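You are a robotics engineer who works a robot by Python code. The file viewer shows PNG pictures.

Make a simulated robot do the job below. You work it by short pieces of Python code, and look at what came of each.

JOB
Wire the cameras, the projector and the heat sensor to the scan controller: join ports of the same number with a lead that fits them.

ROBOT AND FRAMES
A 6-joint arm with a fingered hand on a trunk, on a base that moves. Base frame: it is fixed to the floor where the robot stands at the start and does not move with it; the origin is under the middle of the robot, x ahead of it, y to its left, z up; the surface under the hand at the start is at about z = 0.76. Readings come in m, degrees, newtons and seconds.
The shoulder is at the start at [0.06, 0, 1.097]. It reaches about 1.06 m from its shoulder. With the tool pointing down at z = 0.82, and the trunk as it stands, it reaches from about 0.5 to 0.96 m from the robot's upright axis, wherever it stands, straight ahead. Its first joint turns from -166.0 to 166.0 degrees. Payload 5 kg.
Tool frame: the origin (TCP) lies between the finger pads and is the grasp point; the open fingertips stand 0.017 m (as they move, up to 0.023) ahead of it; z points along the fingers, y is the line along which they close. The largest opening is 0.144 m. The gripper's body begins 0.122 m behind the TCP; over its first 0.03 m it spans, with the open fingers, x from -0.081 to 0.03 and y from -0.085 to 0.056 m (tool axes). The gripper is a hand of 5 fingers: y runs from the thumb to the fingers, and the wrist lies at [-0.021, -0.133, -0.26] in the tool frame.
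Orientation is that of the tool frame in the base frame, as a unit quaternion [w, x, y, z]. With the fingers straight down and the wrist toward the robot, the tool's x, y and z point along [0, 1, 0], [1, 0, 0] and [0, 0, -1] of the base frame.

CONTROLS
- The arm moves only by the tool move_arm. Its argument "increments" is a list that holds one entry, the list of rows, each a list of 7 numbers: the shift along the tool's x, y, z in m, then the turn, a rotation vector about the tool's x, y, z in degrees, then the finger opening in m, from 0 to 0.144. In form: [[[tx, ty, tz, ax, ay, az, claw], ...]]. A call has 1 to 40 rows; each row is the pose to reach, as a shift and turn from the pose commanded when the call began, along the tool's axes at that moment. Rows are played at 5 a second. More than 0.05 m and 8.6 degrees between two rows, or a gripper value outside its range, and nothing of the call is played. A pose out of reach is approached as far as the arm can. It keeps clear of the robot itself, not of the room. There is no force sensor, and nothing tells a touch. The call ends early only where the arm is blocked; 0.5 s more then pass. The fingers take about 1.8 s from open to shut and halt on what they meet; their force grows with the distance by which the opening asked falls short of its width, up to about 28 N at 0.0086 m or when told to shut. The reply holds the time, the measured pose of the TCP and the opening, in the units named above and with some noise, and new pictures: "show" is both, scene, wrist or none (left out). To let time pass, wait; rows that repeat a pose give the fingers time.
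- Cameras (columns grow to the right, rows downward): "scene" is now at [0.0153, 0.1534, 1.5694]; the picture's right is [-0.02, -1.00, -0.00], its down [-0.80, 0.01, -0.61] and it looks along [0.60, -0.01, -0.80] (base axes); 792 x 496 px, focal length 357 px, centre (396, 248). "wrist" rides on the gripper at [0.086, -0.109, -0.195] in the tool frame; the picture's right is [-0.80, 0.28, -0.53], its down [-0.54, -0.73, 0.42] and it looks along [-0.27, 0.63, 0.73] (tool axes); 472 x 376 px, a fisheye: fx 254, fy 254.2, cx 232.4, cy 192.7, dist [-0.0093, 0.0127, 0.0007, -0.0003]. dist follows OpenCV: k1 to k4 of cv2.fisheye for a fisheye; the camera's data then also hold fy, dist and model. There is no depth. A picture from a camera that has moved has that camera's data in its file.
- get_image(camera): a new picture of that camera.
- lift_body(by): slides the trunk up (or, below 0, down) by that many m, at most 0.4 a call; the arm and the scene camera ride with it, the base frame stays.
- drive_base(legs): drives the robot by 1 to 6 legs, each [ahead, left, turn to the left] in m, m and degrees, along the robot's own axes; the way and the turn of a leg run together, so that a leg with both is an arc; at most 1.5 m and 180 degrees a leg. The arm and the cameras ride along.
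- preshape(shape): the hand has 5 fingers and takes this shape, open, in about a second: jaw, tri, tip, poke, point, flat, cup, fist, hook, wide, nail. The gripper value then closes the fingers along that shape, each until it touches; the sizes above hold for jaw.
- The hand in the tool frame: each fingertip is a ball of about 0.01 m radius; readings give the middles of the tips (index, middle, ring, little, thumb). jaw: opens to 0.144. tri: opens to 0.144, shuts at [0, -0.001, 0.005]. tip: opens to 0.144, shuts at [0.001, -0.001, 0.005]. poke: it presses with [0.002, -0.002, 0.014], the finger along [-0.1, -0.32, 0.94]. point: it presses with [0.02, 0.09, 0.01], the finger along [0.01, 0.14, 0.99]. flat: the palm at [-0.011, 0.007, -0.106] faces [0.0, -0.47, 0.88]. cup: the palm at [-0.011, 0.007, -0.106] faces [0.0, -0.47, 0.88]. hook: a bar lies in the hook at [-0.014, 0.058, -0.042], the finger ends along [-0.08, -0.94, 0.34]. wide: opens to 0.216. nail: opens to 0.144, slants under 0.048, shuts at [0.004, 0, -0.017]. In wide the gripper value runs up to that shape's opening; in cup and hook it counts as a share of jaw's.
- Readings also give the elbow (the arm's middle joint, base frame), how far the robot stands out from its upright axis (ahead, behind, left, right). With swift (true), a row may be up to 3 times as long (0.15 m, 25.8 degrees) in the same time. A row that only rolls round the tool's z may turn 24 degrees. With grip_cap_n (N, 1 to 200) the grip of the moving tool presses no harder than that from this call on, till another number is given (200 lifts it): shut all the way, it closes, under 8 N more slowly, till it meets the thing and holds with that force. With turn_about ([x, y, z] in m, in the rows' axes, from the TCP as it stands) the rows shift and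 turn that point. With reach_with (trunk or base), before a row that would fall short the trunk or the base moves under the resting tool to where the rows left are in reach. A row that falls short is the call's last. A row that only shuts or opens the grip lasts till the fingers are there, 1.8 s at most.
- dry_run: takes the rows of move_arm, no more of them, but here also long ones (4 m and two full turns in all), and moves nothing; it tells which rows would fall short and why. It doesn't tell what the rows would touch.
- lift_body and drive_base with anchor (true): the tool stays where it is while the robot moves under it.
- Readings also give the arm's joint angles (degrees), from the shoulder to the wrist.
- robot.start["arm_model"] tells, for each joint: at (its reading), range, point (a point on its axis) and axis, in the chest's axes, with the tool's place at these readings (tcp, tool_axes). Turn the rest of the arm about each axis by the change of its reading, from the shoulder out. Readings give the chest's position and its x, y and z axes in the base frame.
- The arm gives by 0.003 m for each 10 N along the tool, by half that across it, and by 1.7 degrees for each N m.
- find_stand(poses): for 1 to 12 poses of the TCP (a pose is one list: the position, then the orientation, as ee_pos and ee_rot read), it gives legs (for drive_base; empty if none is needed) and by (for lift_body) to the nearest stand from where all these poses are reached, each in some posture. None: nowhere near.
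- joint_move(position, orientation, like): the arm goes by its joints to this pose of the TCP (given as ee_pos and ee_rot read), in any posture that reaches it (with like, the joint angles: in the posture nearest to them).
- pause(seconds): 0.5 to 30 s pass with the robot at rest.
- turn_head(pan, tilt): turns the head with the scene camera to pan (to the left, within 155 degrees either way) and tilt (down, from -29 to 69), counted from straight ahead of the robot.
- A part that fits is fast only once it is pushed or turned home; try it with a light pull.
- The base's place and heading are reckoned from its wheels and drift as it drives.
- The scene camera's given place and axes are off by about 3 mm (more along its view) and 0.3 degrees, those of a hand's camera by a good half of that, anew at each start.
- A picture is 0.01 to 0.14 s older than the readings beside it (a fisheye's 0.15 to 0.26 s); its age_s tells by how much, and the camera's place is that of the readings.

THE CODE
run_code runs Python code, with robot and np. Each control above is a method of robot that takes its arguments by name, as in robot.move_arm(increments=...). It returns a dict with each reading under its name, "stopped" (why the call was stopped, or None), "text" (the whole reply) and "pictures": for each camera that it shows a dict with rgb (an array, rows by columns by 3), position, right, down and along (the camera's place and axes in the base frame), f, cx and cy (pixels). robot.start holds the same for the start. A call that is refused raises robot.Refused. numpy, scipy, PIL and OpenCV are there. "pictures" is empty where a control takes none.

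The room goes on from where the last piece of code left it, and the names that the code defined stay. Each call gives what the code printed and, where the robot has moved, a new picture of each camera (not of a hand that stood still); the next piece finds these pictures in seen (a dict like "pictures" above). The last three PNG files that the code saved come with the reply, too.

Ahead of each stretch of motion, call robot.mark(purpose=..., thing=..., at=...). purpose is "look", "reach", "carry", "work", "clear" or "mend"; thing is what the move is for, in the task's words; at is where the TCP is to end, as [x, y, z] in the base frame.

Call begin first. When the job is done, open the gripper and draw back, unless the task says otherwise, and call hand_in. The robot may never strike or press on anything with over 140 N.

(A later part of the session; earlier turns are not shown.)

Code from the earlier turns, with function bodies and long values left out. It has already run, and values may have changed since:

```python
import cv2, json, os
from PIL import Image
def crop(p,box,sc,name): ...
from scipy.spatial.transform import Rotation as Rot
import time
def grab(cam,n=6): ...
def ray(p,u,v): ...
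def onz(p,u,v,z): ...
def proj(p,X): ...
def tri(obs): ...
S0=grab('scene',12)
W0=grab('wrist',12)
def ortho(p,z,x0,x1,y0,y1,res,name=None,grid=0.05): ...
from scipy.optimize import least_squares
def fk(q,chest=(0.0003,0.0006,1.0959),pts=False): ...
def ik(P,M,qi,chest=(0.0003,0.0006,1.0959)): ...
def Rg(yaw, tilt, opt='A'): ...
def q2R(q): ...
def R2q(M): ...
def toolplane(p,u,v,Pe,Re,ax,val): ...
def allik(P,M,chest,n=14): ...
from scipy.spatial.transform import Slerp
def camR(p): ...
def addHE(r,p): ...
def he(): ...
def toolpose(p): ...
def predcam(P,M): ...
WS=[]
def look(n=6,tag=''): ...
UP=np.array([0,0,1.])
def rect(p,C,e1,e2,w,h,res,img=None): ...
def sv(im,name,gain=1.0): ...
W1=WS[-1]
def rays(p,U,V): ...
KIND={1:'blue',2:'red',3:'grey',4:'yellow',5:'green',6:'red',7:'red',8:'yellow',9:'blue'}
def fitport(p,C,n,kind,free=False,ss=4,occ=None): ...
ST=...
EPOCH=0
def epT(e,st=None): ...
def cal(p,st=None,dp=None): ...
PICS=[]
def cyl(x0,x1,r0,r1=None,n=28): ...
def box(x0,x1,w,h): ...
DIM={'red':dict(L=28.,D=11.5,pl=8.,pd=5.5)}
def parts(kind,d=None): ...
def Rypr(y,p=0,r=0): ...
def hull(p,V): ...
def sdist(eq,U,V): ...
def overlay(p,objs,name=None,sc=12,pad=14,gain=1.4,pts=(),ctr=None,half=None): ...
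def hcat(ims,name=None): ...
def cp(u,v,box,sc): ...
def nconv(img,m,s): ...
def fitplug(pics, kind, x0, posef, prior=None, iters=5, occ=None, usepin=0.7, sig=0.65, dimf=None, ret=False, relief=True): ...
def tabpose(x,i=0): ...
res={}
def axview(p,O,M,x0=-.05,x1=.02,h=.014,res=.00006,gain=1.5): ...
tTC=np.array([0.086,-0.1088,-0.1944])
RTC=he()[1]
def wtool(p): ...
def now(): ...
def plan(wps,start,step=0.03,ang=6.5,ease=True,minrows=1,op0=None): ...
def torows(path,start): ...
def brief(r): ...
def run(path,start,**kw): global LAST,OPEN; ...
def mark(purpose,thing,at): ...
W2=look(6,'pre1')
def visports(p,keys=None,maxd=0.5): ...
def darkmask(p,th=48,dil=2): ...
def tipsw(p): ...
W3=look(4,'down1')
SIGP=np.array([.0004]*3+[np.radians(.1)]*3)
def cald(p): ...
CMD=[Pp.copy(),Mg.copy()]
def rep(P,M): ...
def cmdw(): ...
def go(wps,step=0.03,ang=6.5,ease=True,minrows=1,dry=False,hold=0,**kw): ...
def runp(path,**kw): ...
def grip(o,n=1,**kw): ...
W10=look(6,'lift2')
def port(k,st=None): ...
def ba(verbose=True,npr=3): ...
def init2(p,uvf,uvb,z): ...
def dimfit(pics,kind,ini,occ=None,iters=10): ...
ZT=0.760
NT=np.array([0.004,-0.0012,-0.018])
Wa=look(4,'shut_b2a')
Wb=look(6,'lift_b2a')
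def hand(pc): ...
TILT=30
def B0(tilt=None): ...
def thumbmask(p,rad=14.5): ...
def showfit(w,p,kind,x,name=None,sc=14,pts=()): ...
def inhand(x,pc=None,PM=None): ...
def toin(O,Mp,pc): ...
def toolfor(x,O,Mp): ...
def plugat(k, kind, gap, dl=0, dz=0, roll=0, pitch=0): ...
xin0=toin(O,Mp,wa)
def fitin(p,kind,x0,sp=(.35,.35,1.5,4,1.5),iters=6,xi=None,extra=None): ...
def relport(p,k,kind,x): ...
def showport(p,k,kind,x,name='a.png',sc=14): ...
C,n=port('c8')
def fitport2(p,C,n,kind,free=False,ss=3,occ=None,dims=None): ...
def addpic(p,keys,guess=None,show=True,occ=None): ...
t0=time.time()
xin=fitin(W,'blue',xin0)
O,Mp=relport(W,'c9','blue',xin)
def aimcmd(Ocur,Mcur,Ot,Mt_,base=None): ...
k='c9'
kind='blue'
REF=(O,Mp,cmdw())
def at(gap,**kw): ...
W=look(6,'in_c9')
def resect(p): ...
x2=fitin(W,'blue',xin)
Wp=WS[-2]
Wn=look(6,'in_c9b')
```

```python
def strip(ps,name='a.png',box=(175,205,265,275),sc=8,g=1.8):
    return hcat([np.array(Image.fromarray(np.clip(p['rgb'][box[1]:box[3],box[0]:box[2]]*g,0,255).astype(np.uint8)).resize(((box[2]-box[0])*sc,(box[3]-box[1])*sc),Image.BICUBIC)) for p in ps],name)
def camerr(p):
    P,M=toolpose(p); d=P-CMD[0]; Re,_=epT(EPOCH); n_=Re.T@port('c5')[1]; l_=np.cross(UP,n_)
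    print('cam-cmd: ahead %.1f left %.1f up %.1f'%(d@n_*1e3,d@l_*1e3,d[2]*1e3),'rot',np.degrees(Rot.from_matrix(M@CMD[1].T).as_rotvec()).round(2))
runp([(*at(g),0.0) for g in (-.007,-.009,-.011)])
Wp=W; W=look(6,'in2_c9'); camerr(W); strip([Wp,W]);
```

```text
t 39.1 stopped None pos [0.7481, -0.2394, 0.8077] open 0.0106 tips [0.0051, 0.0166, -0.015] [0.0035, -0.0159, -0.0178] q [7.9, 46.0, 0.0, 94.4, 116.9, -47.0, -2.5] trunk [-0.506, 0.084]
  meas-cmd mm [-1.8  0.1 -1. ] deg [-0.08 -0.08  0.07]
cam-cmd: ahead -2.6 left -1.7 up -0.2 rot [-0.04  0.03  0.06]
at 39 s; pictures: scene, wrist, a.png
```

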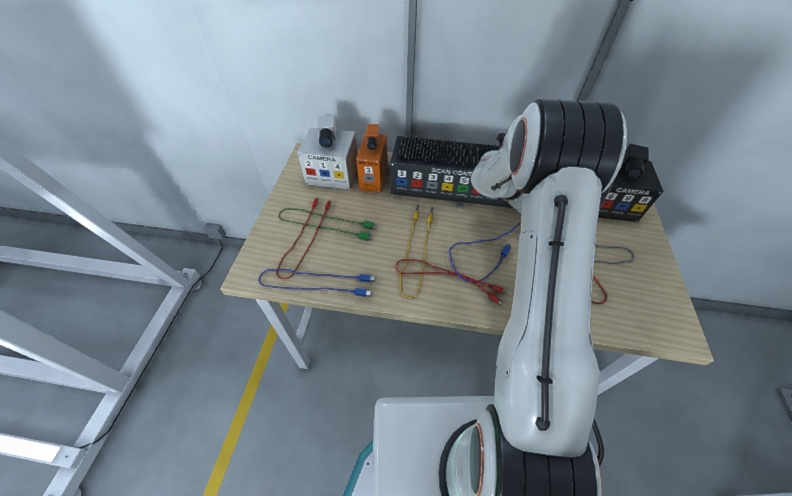

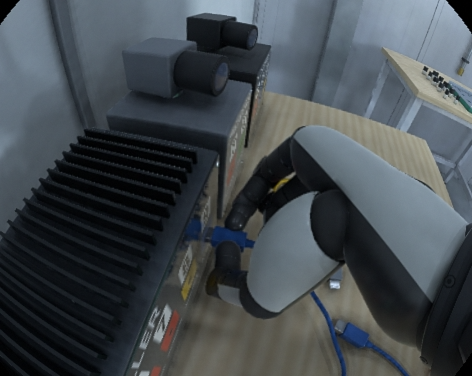

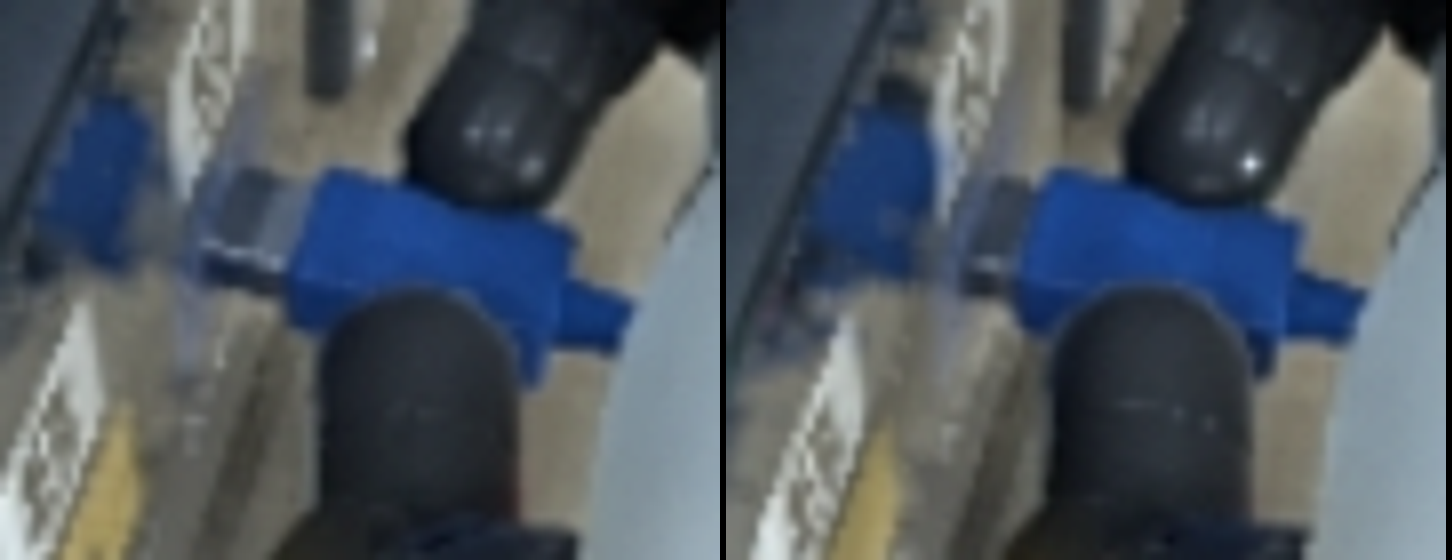

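```python
runp([(*at(g,dl=dl,dz=dz),0.0) for g,dl,dz in ((-.013,.0008,.0002),(-.0155,.0013,.0004),(-.018,.0015,.0005),(-.020,.0017,.0006))])
Wp=W; W=look(6,'in3_c9'); camerr(W); strip([Wp,W]);
```

```text
t 40.2 stopped None pos [0.7555, -0.2393, 0.8083] open 0.0108 tips [0.0051, 0.0166, -0.015] [0.0029, -0.0161, -0.0192] q [7.7, 47.0, 0.0, 92.4, 118.4, -47.6, -3.9] trunk [-0.506, 0.084]
  meas-cmd mm [-3.6  0.1 -1. ] deg [-0.01  0.03 -0.15]
cam-cmd: ahead -4.7 left -1.4 up -1.1 rot [-0.05 -0.03 -0.09]
at 40 s; pictures: scene, wrist, a.png
```

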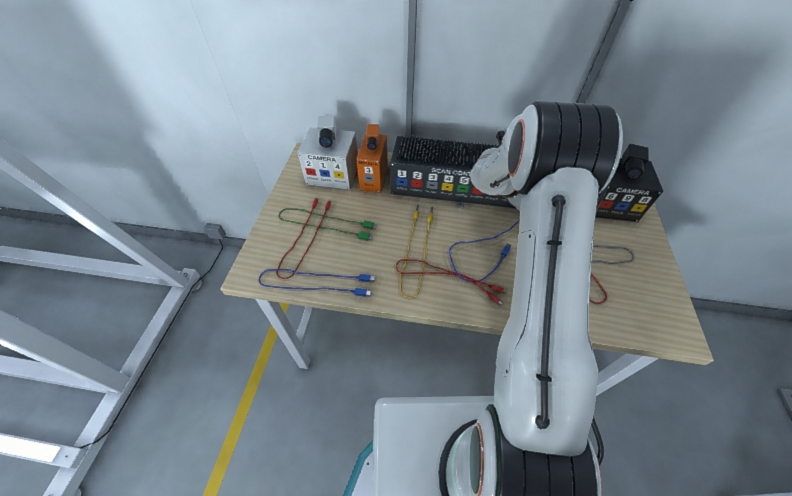

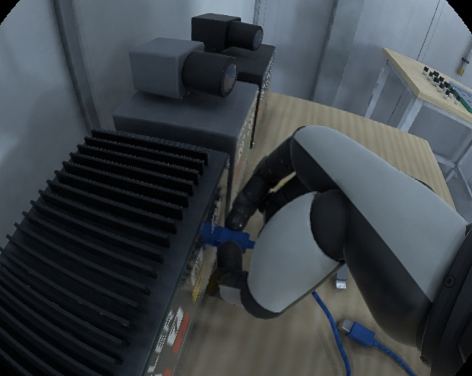

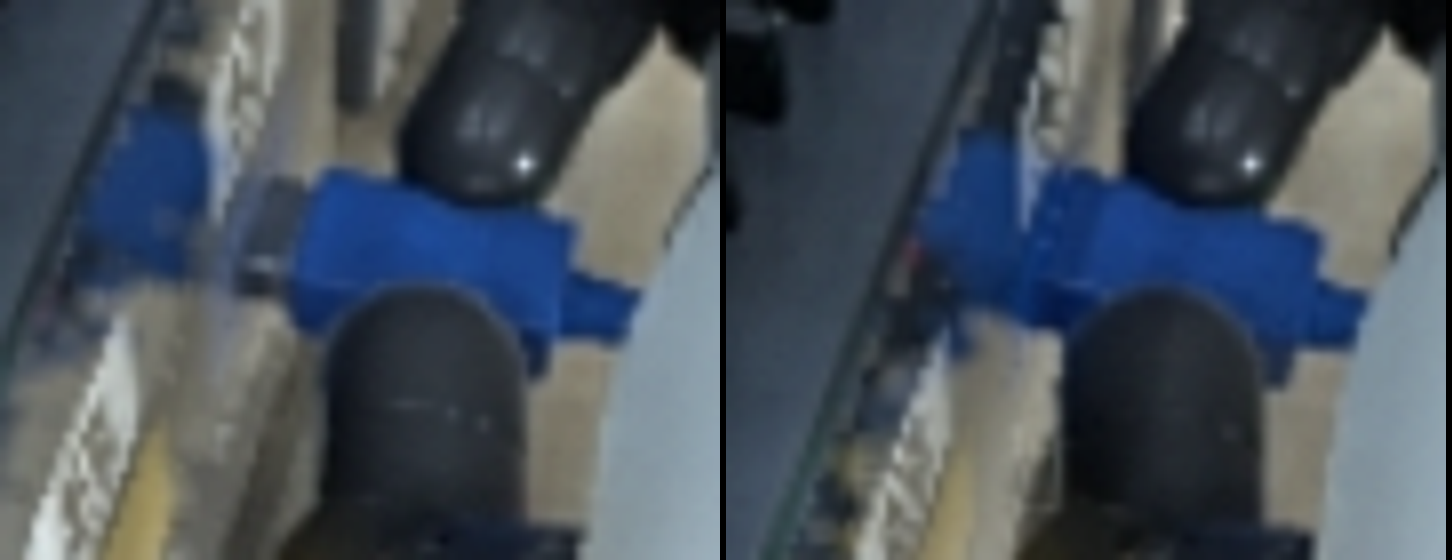

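```python
runp([(*at(g,dl=dl,dz=dz),0.0) for g,dl,dz in ((-.017,.001,.0003),(-.0145,.0005,0),(-.0125,.0003,0),(-.0105,.0003,0),(-.009,.0003,0))],grip_cap_n=3)
Wp=W; W=look(6,'pull_c9'); camerr(W); strip([Wp,W]);
```

```text
t 41.8 stopped None pos [0.7507, -0.2388, 0.8093] open 0.0108 tips [0.004, 0.0169, -0.0146] [0.0052, -0.0177, -0.0184] q [7.8, 45.9, 0.0, 94.2, 117.0, -47.0, -2.8] trunk [-0.506, 0.084]
  meas-cmd mm [2.7 0.1 0.6] deg [-0.08 -0.08  0.07]
cam-cmd: ahead 2.3 left 0.3 up 1.4 rot [ 0.02 -0.04  0.19]
at 42 s; pictures: scene, wrist, a.png
```

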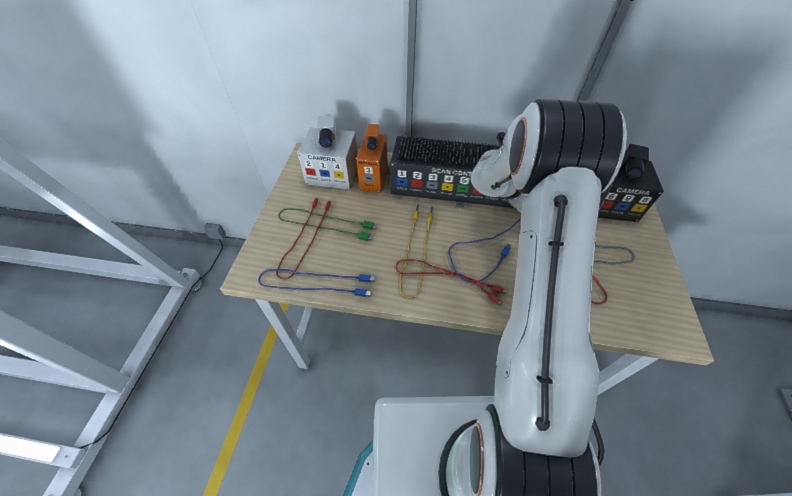

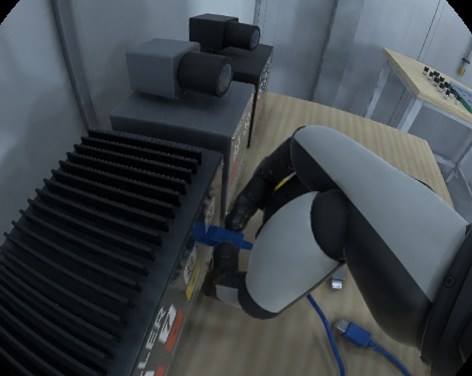

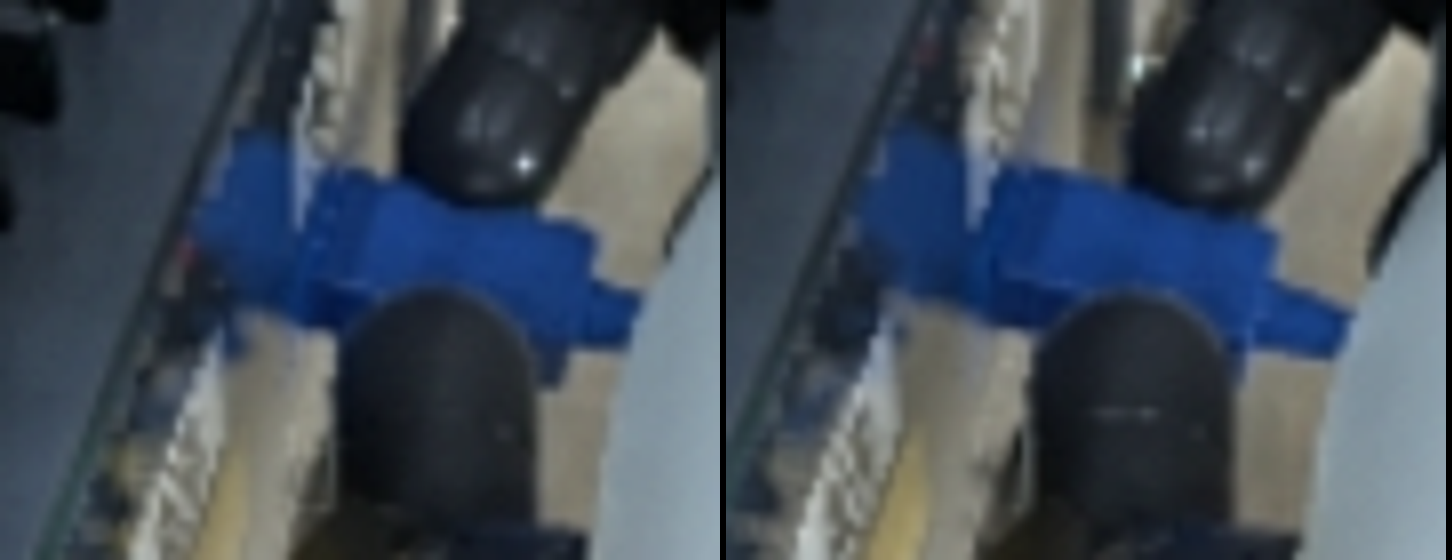

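```python
DONE=['c9']
S=grab('scene',6); S['ep']=EPOCH; s=cal(S); s['wt']=.6
w=cal(W); crop(W,(290,260,440,376),8,'a.png')
ini,L=init2(w,(351,326),(372,338),.772); print(ini,L)
def tabfit(pics,kind,ini,z=None,occ=None,zs=.05,ps=.3,iters=7):
    d=DIM[kind]; z=z or ZT*1e3+d.get('D',d.get('H'))/2
    x,sd,rms=fitplug(pics,kind,[ini[0],ini[1],z,ini[2],0],tabpose,prior=lambda x:[x[4]/ps,(x[2]-z)/zs],iters=iters,occ=occ)
    print(kind,'table pose',x.round(2),'sd',sd.round(2),'rms',round(rms,2)); return x
x=tabfit([w,s],'blue',ini); ob=[('blue',*tabpose(x))]
hcat([overlay(w,ob,sc=10,pad=10),overlay(s,ob,sc=10,pad=20)],'b.png'); res['b2b']=x
```

```text
[np.float64(609.7685625750032), np.float64(-171.29427375729531), np.float64(-31.256299821543493)] 0.029809191672998663
blue table pose [ 613.31 -170.31  766.03  -32.59    0.1 ] sd [0.09 0.07 0.05 0.25 0.29] rms 0.55
at 42 s; pictures: a.png, b.png
```

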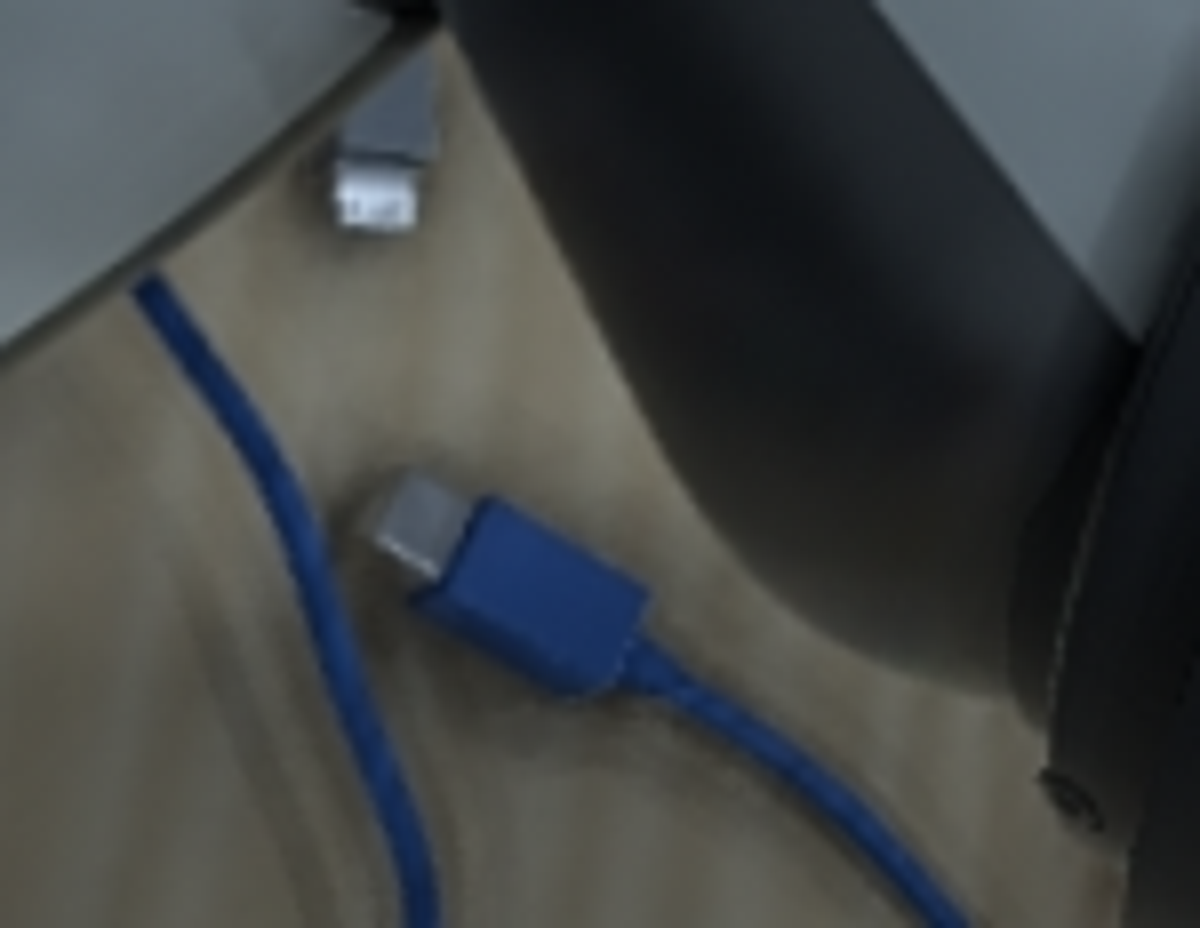

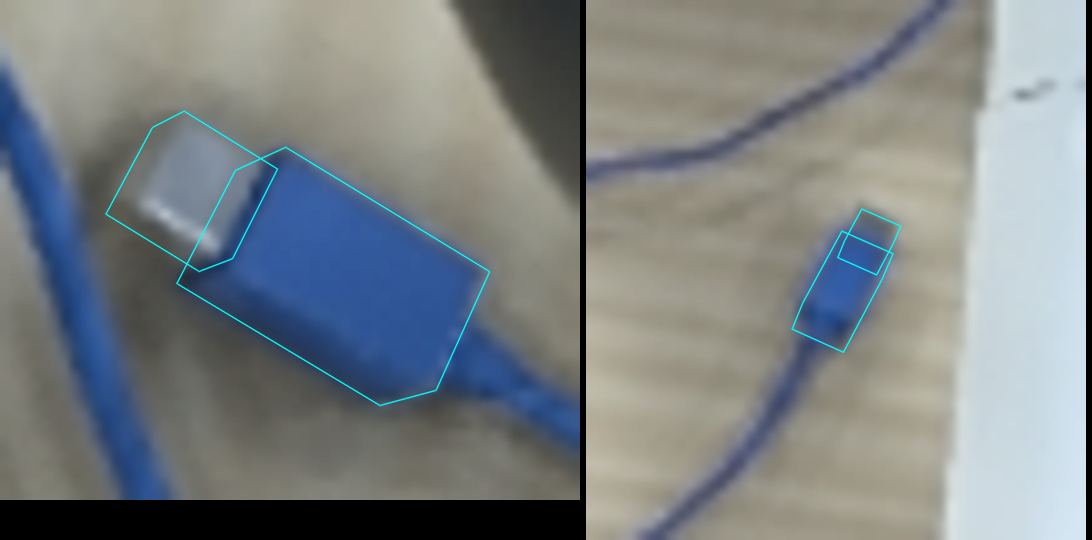

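```python
def hand(pc):
    e=ST['w']; Rm=RTC@Rot.from_rotvec(e[3:]).as_matrix(); tm=tTC+RTC@e[:3]
    Re=camR(pc)@Rm.T; return pc['position']-Re@tm,Re
w=cald(Wa); x=tabfit([w],'blue',[659.5,-119.4,-47.4],occ=[thumbmask(Wa)]); print(toin(*tabpose(x),w).round(2))
def grasppose(x,back=0.019,h=0.0105,roll=0,tilt=None):
    O,Mp=tabpose(x); G=O-Mp[:,0]*back; Mg=Rypr(x[3],0,roll)@Rg(0,TILT if tilt is None else tilt)
    return np.array([G[0],G[1],ZT+h])-Mg@NT,Mg
def slerpM(A,B,t): return Slerp([0,1],Rot.from_matrix([A,B]))(t).as_matrix()
Pg,Mg=grasppose(res['b2b']); P,M=cmdw()
mark('clear','blue lead plug in controller port 9',P+[0,0,.03]-n*.012)
go([(P,M,0.024)],grip_cap_n=200)
mark('reach','blue lead plug for camera port 9',Pg)
go([(P+[0,0,.028]-n*.010,M,0.024),((P+Pg)/2+[0,0,.06],slerpM(M,Mg,.6),0.022),(Pg+[0,0,0.035],Mg,0.020)],step=.025)
W=look(6,'pre_b2b'); print(visports(W)); crop(W,(150,170,310,330),6,'b.png')
```

```text
blue table pose [ 659.21 -119.78  766.01  -47.52   -0.49] sd [0.05 0.06 0.05 0.29 0.39] rms 0.46
[17.34 -0.43 -6.18  4.33 -0.78  0.01]
t 43.3 stopped None pos [0.7482, -0.2388, 0.8088] open 0.0247 tips [0.0027, 0.0226, -0.0157] [0.0022, -0.0228, -0.0168] q [7.8, 45.9, 0.0, 94.4, 116.9, -47.0, -2.6] trunk [-0.506, 0.084]
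  meas-cmd mm [0.2 0.1 0.1] deg [-0.08 -0.08  0.07]
t 45.9 stopped None pos [0.6016, -0.1635, 0.7874] open 0.0208 tips [0.0043, 0.021, -0.0158] [0.0031, -0.0225, -0.0167] q [-3.5, 39.9, 0.0, 111.2, 134.0, -63.5, 24.2] trunk [-0.506, 0.084]
  meas-cmd mm [ 0.3  0.6 -0.5] deg [-0.26  0.35 -0.23]
['c6', 'c7', 'c8', 'c9', 'd7', 'd5', 'd6', 'd9']
at 46 s; pictures: scene, wrist, b.png
```

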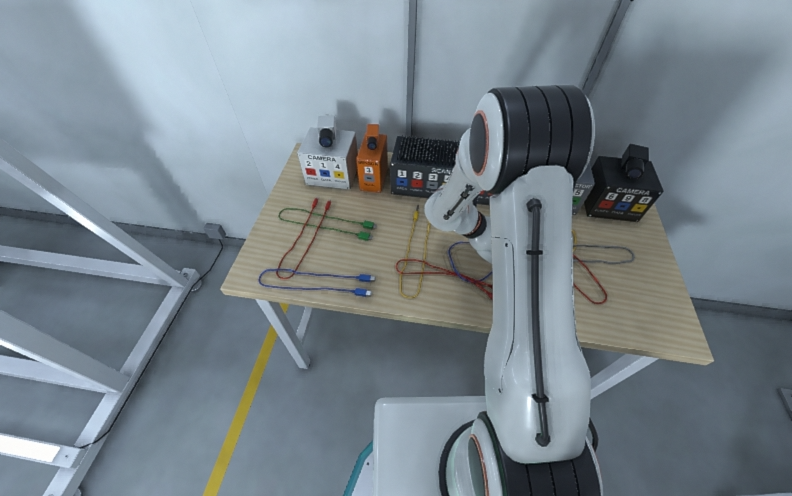

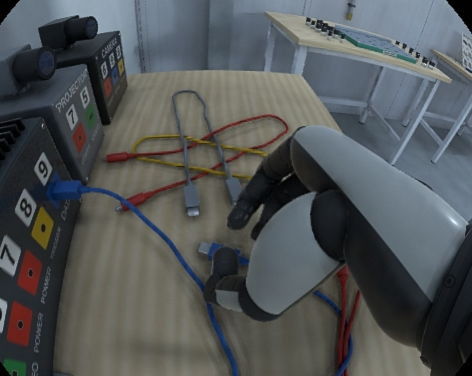

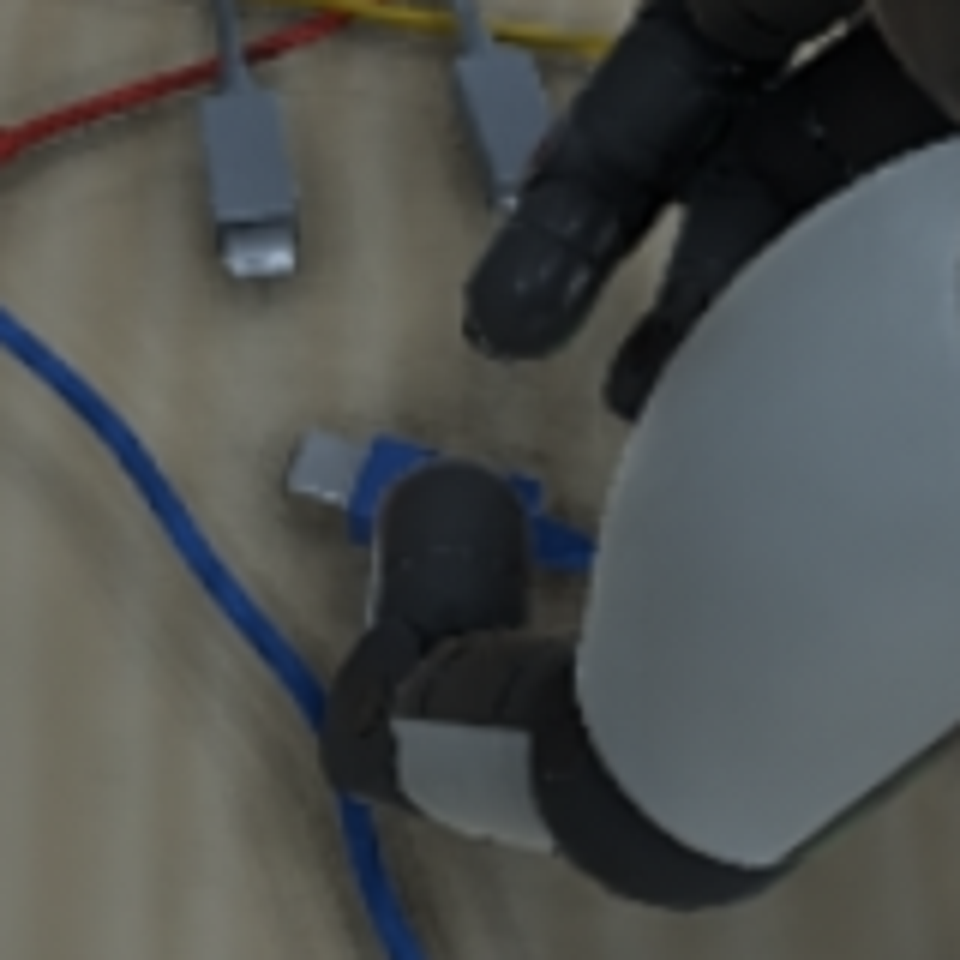

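```python
addpic(W,['c6','c7','c8','d7','d5','d6']); ba(npr=1)
w=cald(W); x=tabfit([w],'blue',res['b2b'][[0,1,3]],occ=[thumbmask(W)])
def pick(x,kind,thing,back=0.019,h=0.0105,op=None,roll=0,lift=0.03,first=True):
    global Wa,Wb
    d=DIM[kind]; op=op or (d.get('W',d.get('D'))*1e-3+0.004)
    Pg,Mg=grasppose(x,back,h,roll); mark('reach',thing,Pg)
    go([(Pg+[0,0,.014],Mg,op),(Pg,Mg,op)],step=0.011)
    grip(0.0,1,grip_cap_n=5)
    Wa=look(4,'shut'); return Wa
xm=x.copy(); xm[3]=(x[3]+res['b2b'][3])/2
Wa=pick(xm,'blue','blue lead plug for camera port 9'); print(tipsw(Wa)); strip([Wa],box=(170,190,290,300));
```

```text
c6 [-0.18  0.07] rms 4.1 | c7 [-0.22  0.01] rms 4.3 | c8 [-0.29  0.13] rms 4.0 | d7 [-0.76  0.26] rms 2.0 | d5 [-1.03  0.2 ] rms 1.7 | d6 [-1.67  0.27] rms 2.3 | 
w [ 1.68  1.01 -1.03] [-0.27  0.17 -0.1 ] sd [0.4  0.84 1.07] [0.06 0.08 0.1 ]
s [3.33 0.64 5.6 ] [-0.32  0.09 -0.  ] z 0.8202 +- 0.0014 ctl [ 0.7965 -0.0604] -9.98 ep {0: [0.0, 0.0, 0.0]}
  pre_b2b 6 rms px 0.02 max 0.04 [-0.2  -0.03  0.28] [-0.066 -0.034 -0.056]
blue table pose [ 614.23 -171.24  766.    -33.16   -0.11] sd [0.06 0.08 0.05 0.3  0.3 ] rms 0.49
t 47.4 stopped None pos [0.6024, -0.1642, 0.7554] open 0.0207 tips [0.0043, 0.021, -0.0158] [0.0049, -0.021, -0.0182] q [-3.4, 44.4, 0.0, 109.6, 131.3, -61.8, 26.8] trunk [-0.506, 0.084]
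  meas-cmd mm [0.1 0.7 2.5] deg [-0.21  0.22  0.2 ]
t 48.2 stopped None pos [0.603, -0.165, 0.7558] open 0.0145 tips [0.0039, 0.0153, -0.0163] [0.0036, -0.0189, -0.0181] q [-3.3, 44.5, 0.0, 109.6, 131.4, -61.7, 26.8] trunk [-0.506, 0.084]
  meas-cmd mm [ 0.7 -0.1  2.9] deg [-0.18  0.33  0.19]
[array([ 0.59111981, -0.17518561,  0.77150943]), array([ 0.60857712, -0.14574727,  0.77277288])]
at 48 s; pictures: scene, wrist, a.png
```

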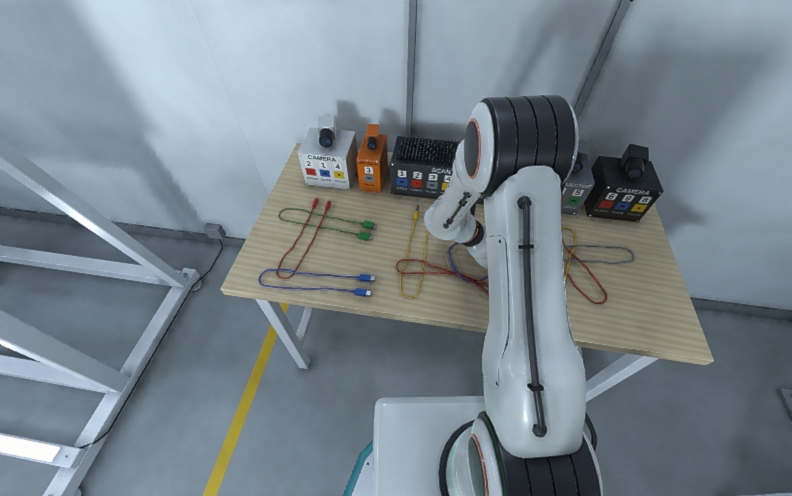

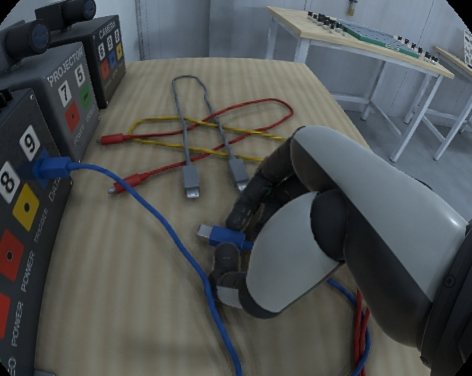

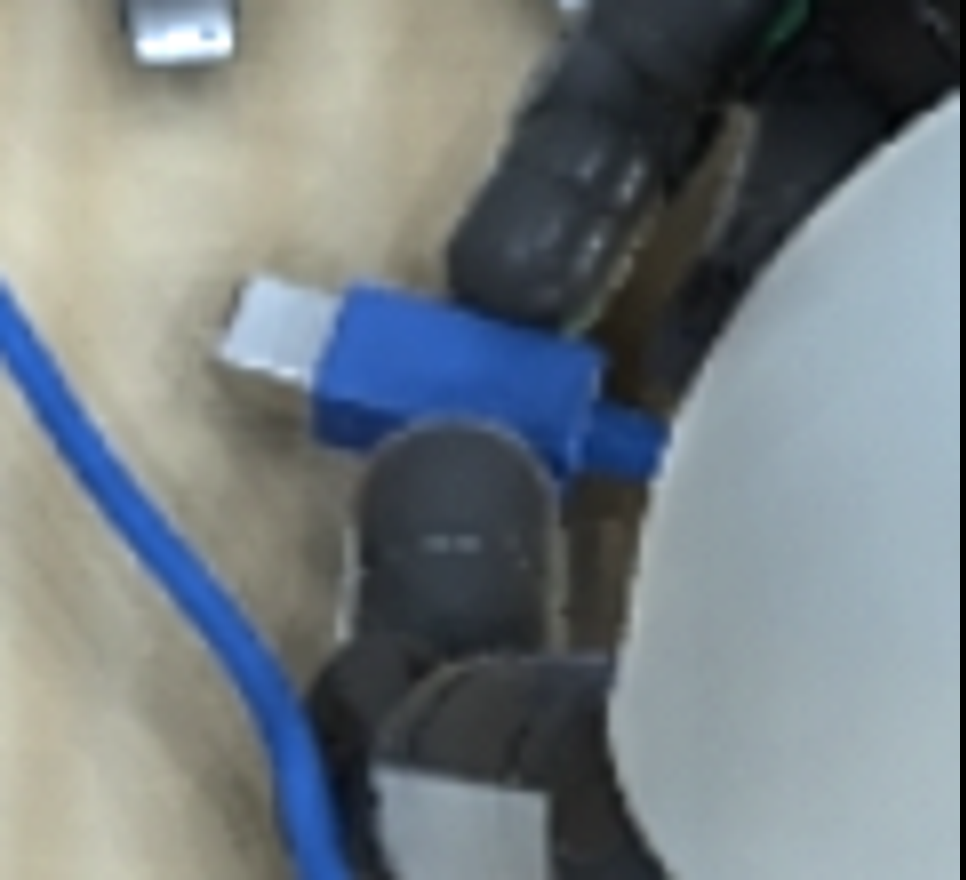

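```python
def tabin(p,kind,ports,back=19.):
    if ports: addpic(p,ports); resect(p)
    else: p.setdefault('ep',EPOCH)
    w=cald(p); O,Mp=inhand([back,0,-6,0,0,0],w)
    x=tabfit([w],kind,[O[0]*1e3,O[1]*1e3,np.degrees(np.arctan2(Mp[1,0],Mp[0,0]))],occ=[thumbmask(p)],iters=9)
    xi=toin(*tabpose(x),w); print('in hand (table)',xi.round(2)); return xi
xin0=tabin(Wa,'blue',['c7','c8','d7','d5']); showfit(cald(Wa),Wa,'blue',xin0,'b.png')
k='d9'; kind='blue'; n=port(k)[1]; lft=np.cross(UP,n)
Pt,Mt=toolfor(xin0,*plugat(k,kind,0.015)); P,M=cmdw()
wps=[(P+[0,0,.012]-lft*.003,M,0.0),(P+[0,0,.05]-lft*.04,slerpM(M,Mt,.2),0.0),(Pt-n*.06+lft*.06+[0,0,.015],Mt,0.0),(Pt-n*0.02,Mt,0.0),(Pt,Mt,0.0)]
go(wps,dry=True)
mark('carry','blue lead plug to camera port 9',Pt)
go(wps,step=0.022,ang=5,grip_cap_n=20)
W=look(8,'pre_d9'); print(visports(W)); crop(W,(130,150,290,310),6,'a.png')
```

```text
c7 [-0.11  0.49] rms 3.0 | c8 [0.17 0.38] rms 4.2 | d7 [1.25 0.45] rms 2.2 | d5 [1.65 0.44] rms 2.0 | 
resect [ 0.65  0.39 -0.64] [0.07 0.07 0.04] px [ 0.02  0.07 -0.05 -0.03  0.03 -0.03  0.02 -0.02]
blue table pose [ 614.02 -171.45  766.    -32.87   -0.65] sd [0.05 0.06 0.05 0.31 0.46] rms 0.48
in hand (table) [19.04 -1.09 -7.2  -0.19 -0.51  0.33]
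15 every row is in reach
fingertips at the last pose, as now bent (base frame): [[0.671, -0.515, 0.826], [0.635, -0.487, 0.862], [0.611, -0.478, 0.86], [0.593, -0.473, 0.86], [0.676, -0.48, 0.827]]
t 53.3 stopped None pos [0.6775, -0.5006, 0.8103] open 0.0106 tips [0.0041, 0.0148, -0.0162] [0.0042, -0.0172, -0.0179] q [34.7, 48.9, 0.0, 88.3, 98.2, -26.0, -18.3] trunk [-0.506, 0.084]
  meas-cmd mm [-0.4  0.4  0.4] deg [ 0.01  0.23 -0.29]
['d6', 'd9', 'd8']
at 54 s; pictures: scene, wrist, b.png, a.png
```

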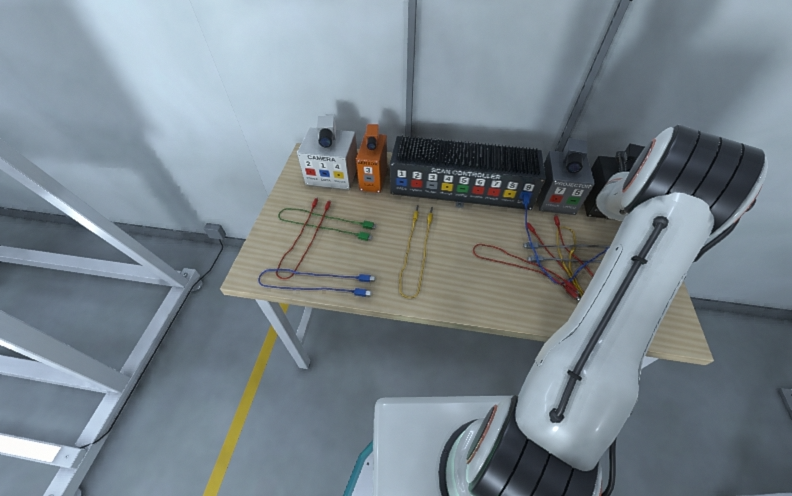

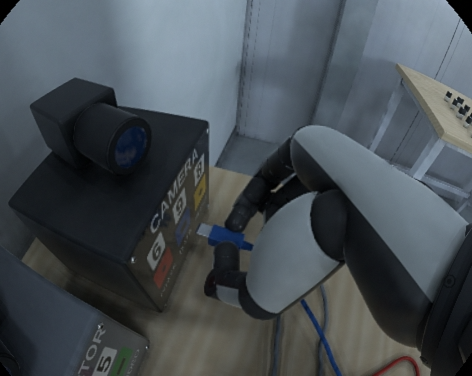

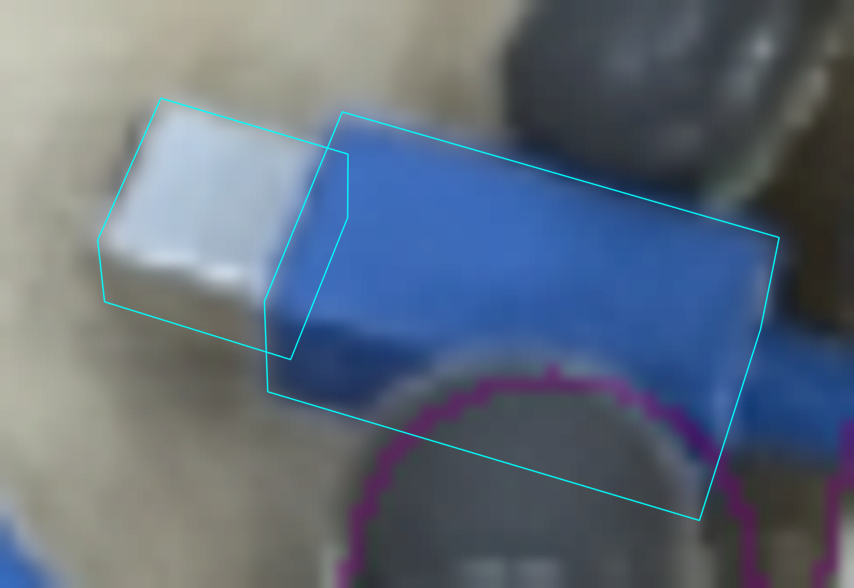

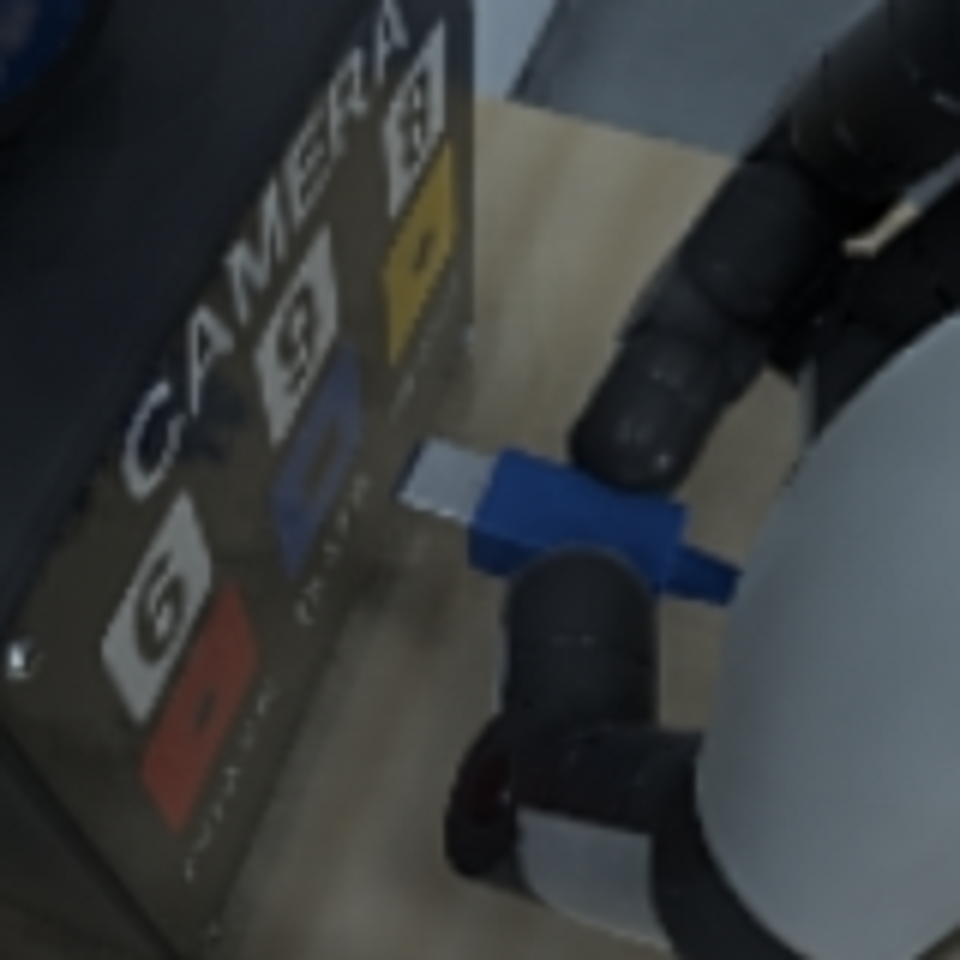

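```python
def thumbmask(p,rad=16.5):
    P,M=toolpose(p); c=proj(p,P+M@p['tips'][4])
    def cap(r):
        m=np.zeros(p['rgb'].shape[:2],np.uint8); cv2.line(m,tuple(np.round(c).astype(int).tolist()),(int(c[0]-2),int(c[1]+40)),1,int(2*r)); return m
    g=p['rgb'].astype(float); gray=(((g.max(-1)-g.min(-1))<0.3*g.max(-1))&(g.max(-1)<75)).astype(np.uint8)&cap(rad-1)
    gray=cv2.morphologyEx(gray|cap(10),cv2.MORPH_OPEN,cv2.getStructuringElement(cv2.MORPH_ELLIPSE,(11,11)))
    m=cv2.dilate(gray,cv2.getStructuringElement(cv2.MORPH_ELLIPSE,(5,5)))
    cv2.fillPoly(m,[np.array([[247,300],[246,270],[250,248],[258,226],[275,206],[300,190],[340,190],[340,300]])],1)
    return m>0
addpic(W,['d6','d9','d8']); ba(npr=1)
xin0[1:3]=[-0.85,-6.8]
xin=fitin(W,'blue',xin0); O,Mp=relport(W,k,kind,xin); showport(W,k,kind,xin); camerr(W)
```

```text
d6 [0.34 3.23] rms 3.0 | d9 [1.34 3.37] rms 2.8 | d8 [2.63 3.41] rms 3.5 | 
w [ 2.1   1.67 -0.46] [-0.23  0.11 -0.14] sd [0.37 0.8  1.02] [0.06 0.07 0.08]
s [3.91 0.91 4.82] [-0.37  0.05 -0.06] z 0.8191 +- 0.0013 ctl [ 0.7963 -0.0602] -9.89 ep {0: [0.0, 0.0, 0.0]}
  pre_d9 3 rms px 0.05 max 0.09 [ 0.2   0.14 -0.56] [ 0.003  0.06  -0.002]
in hand [19.31 -0.15 -7.16 -2.61  0.12  0.18] rms 0.55
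tip: ahead -15.41 left -0.54 up 1.97  ypr [-2.88  0.31 -0.09]
cam-cmd: ahead 0.4 left -0.9 up 0.3 rot [ 0.12  0.26 -0.34]
at 54 s; pictures: a.png
```

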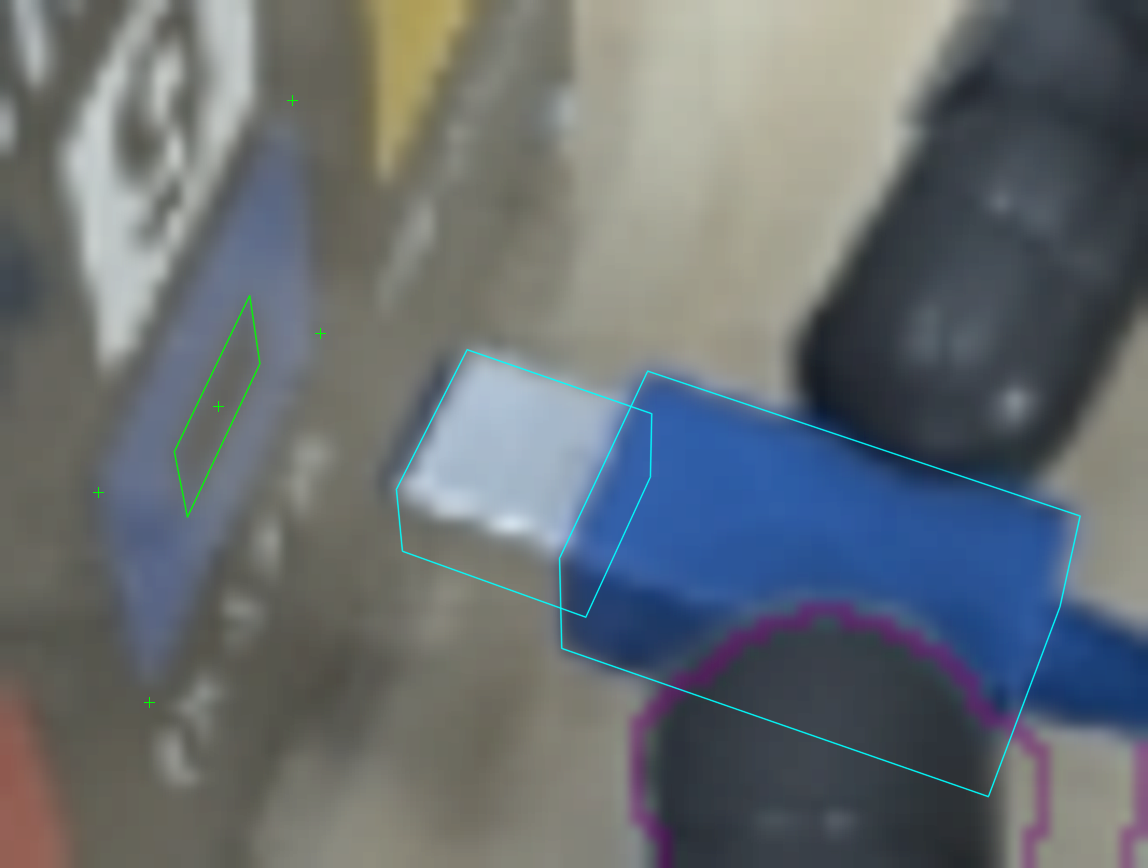

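```python
bytag={p['tag']:p for p in WS}
w1,w0,s0,w2,w3=[cald(p) for p in (W1,W0,S0,W2,W3)]; s0['wt']=.6; w0['wt']=.8
wA,wB=cald(bytag['pre_b2a']),cald(bytag['pre_b2b'])
x,sd,_=fitplug([w3,w2,w1,w0,s0],'red',[703.5,-245.5,766,17.5,0],tabpose,prior=lambda x:[x[4]/.3],iters=8,occ=[darkmask(w3),darkmask(w2),None,None,None]); print('red a',x.round(2),ST['z']*1e3-x[2])
x,sd,_=fitplug([wA,w1,w0,s0],'blue',[644,-131.5,766,-52,0],tabpose,prior=lambda x:[x[4]/.3],iters=8,occ=[thumbmask(bytag['pre_b2a']),None,None,None]); print('blue a',x.round(2),ST['z']*1e3-x[2])
ini,L=init2(wA,(122,202),(140,188),.766); print(ini,L)
x,sd,_=fitplug([wA,cald(bytag['lift_b2a']),cald(bytag['down_b2a']),cald(W10)],'red',[ini[0],ini[1],766,ini[2],0],tabpose,prior=lambda x:[x[4]/.3],iters=9,occ=[None,None,None,darkmask(W10,70)]); print('red a later',x.round(2),sd.round(2),ST['z']*1e3-x[2])
ZT=ST['z']-0.060
for p in (bytag['shut_b2a'],Wa): tabin(p,'blue',None,back=18.5)
```

```text
red a [ 702.43 -245.86  765.94   17.87   -0.18] 53.164668077956776
blue a [ 642.49 -132.34  766.52  -52.11    0.37] 52.58873122257228
[np.float64(702.1507340154976), np.float64(-245.73468952736664), np.float64(16.73196874867303)] 0.02966638909958167
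red a later [ 703.76 -247.68  766.52   17.22    0.32] [0.06 0.31 0.3  0.38 0.36] 52.590497185931895
blue table pose [ 659.   -119.63  765.11  -47.37   -0.49] sd [0.05 0.06 0.05 0.29 0.4 ] rms 0.46
in hand (table) [17.09 -0.52 -7.03  4.49 -0.78  0.01]
blue table pose [ 613.83 -171.54  765.11  -32.79   -0.66] sd [0.05 0.06 0.05 0.31 0.46] rms 0.47
in hand (table) [18.77 -1.12 -7.93 -0.12 -0.51  0.31]
at 54 s; pictures: none, as the robot has not moved
```

```python
def zt(): return ST['z']-0.059
ZT=zt()
REF=(O,Mp,cmdw())
mark('work','blue lead plug into camera port 9',at(-0.012)[0])
runp([(*at(g),0.0) for g in (.011,.007,.0035,.001,-.001,-.003,-.005,-.007)])
Wp=W; W=look(6,'in_d9'); camerr(W); strip([Wp,W]);
```

```text
t 55.9 stopped None pos [0.6941, -0.5061, 0.8078] open 0.0109 tips [0.005, 0.0147, -0.0166] [0.0018, -0.0158, -0.0188] q [35.1, 51.2, 0.0, 84.4, 100.2, -23.5, -24.2] trunk [-0.506, 0.084]
  meas-cmd mm [-5.7 -0.5 -0.2] deg [ 0.08 -0.04 -0.5 ]
cam-cmd: ahead -3.8 left -1.9 up 0.3 rot [ 0.06 -0.01 -0.25]
at 58 s; pictures: scene, wrist, a.png
```

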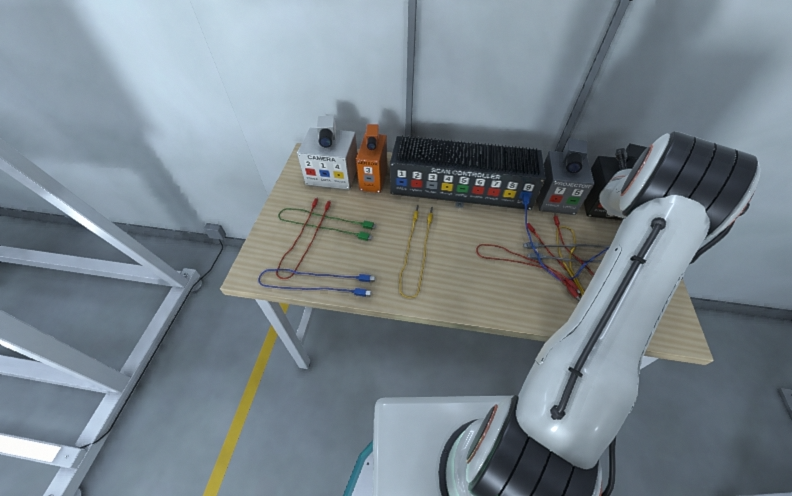

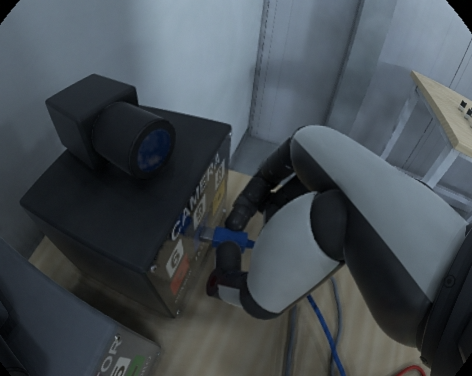

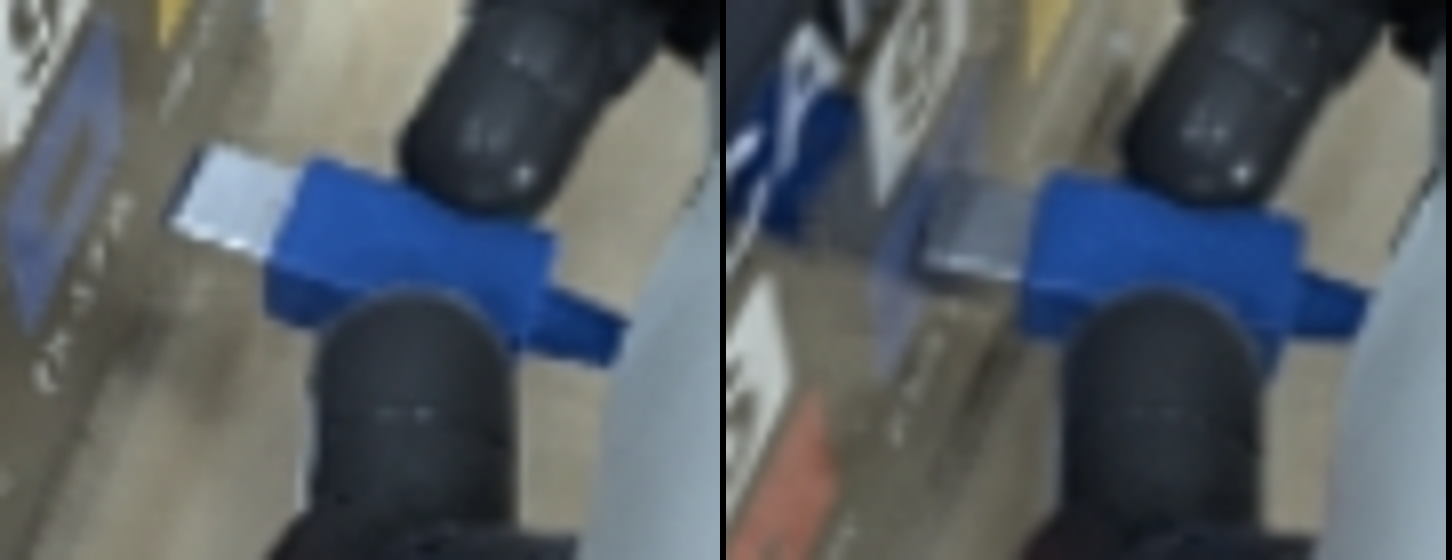

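```python
addpic(W,['d6','d8']); resect(W)
x2=fitin(W,'blue',np.r_[xin[0],xin[1:3],6,0,0],sp=(.6,.35,8,3,1.5),xi=np.r_[xin[0]-2.5,xin[1:3],7,0,0]); relport(W,k,kind,x2); showport(W,k,kind,x2,sc=16)
```

```text
d6 [1.49 1.54] rms 2.7 | d8 [2.53 2.12] rms 2.3 | 
resect [ 0.35 -0.33  0.54] [0.04 0.11 0.04] px [ 0.01 -0.05  0.01  0.05]
in hand [16.7  -0.93 -7.1   6.01  1.58 -0.12] rms 0.44
tip: ahead -0.12 left 1.29 up 0.45  ypr [ 8.66  1.71 -0.36]
at 58 s; pictures: a.png
```

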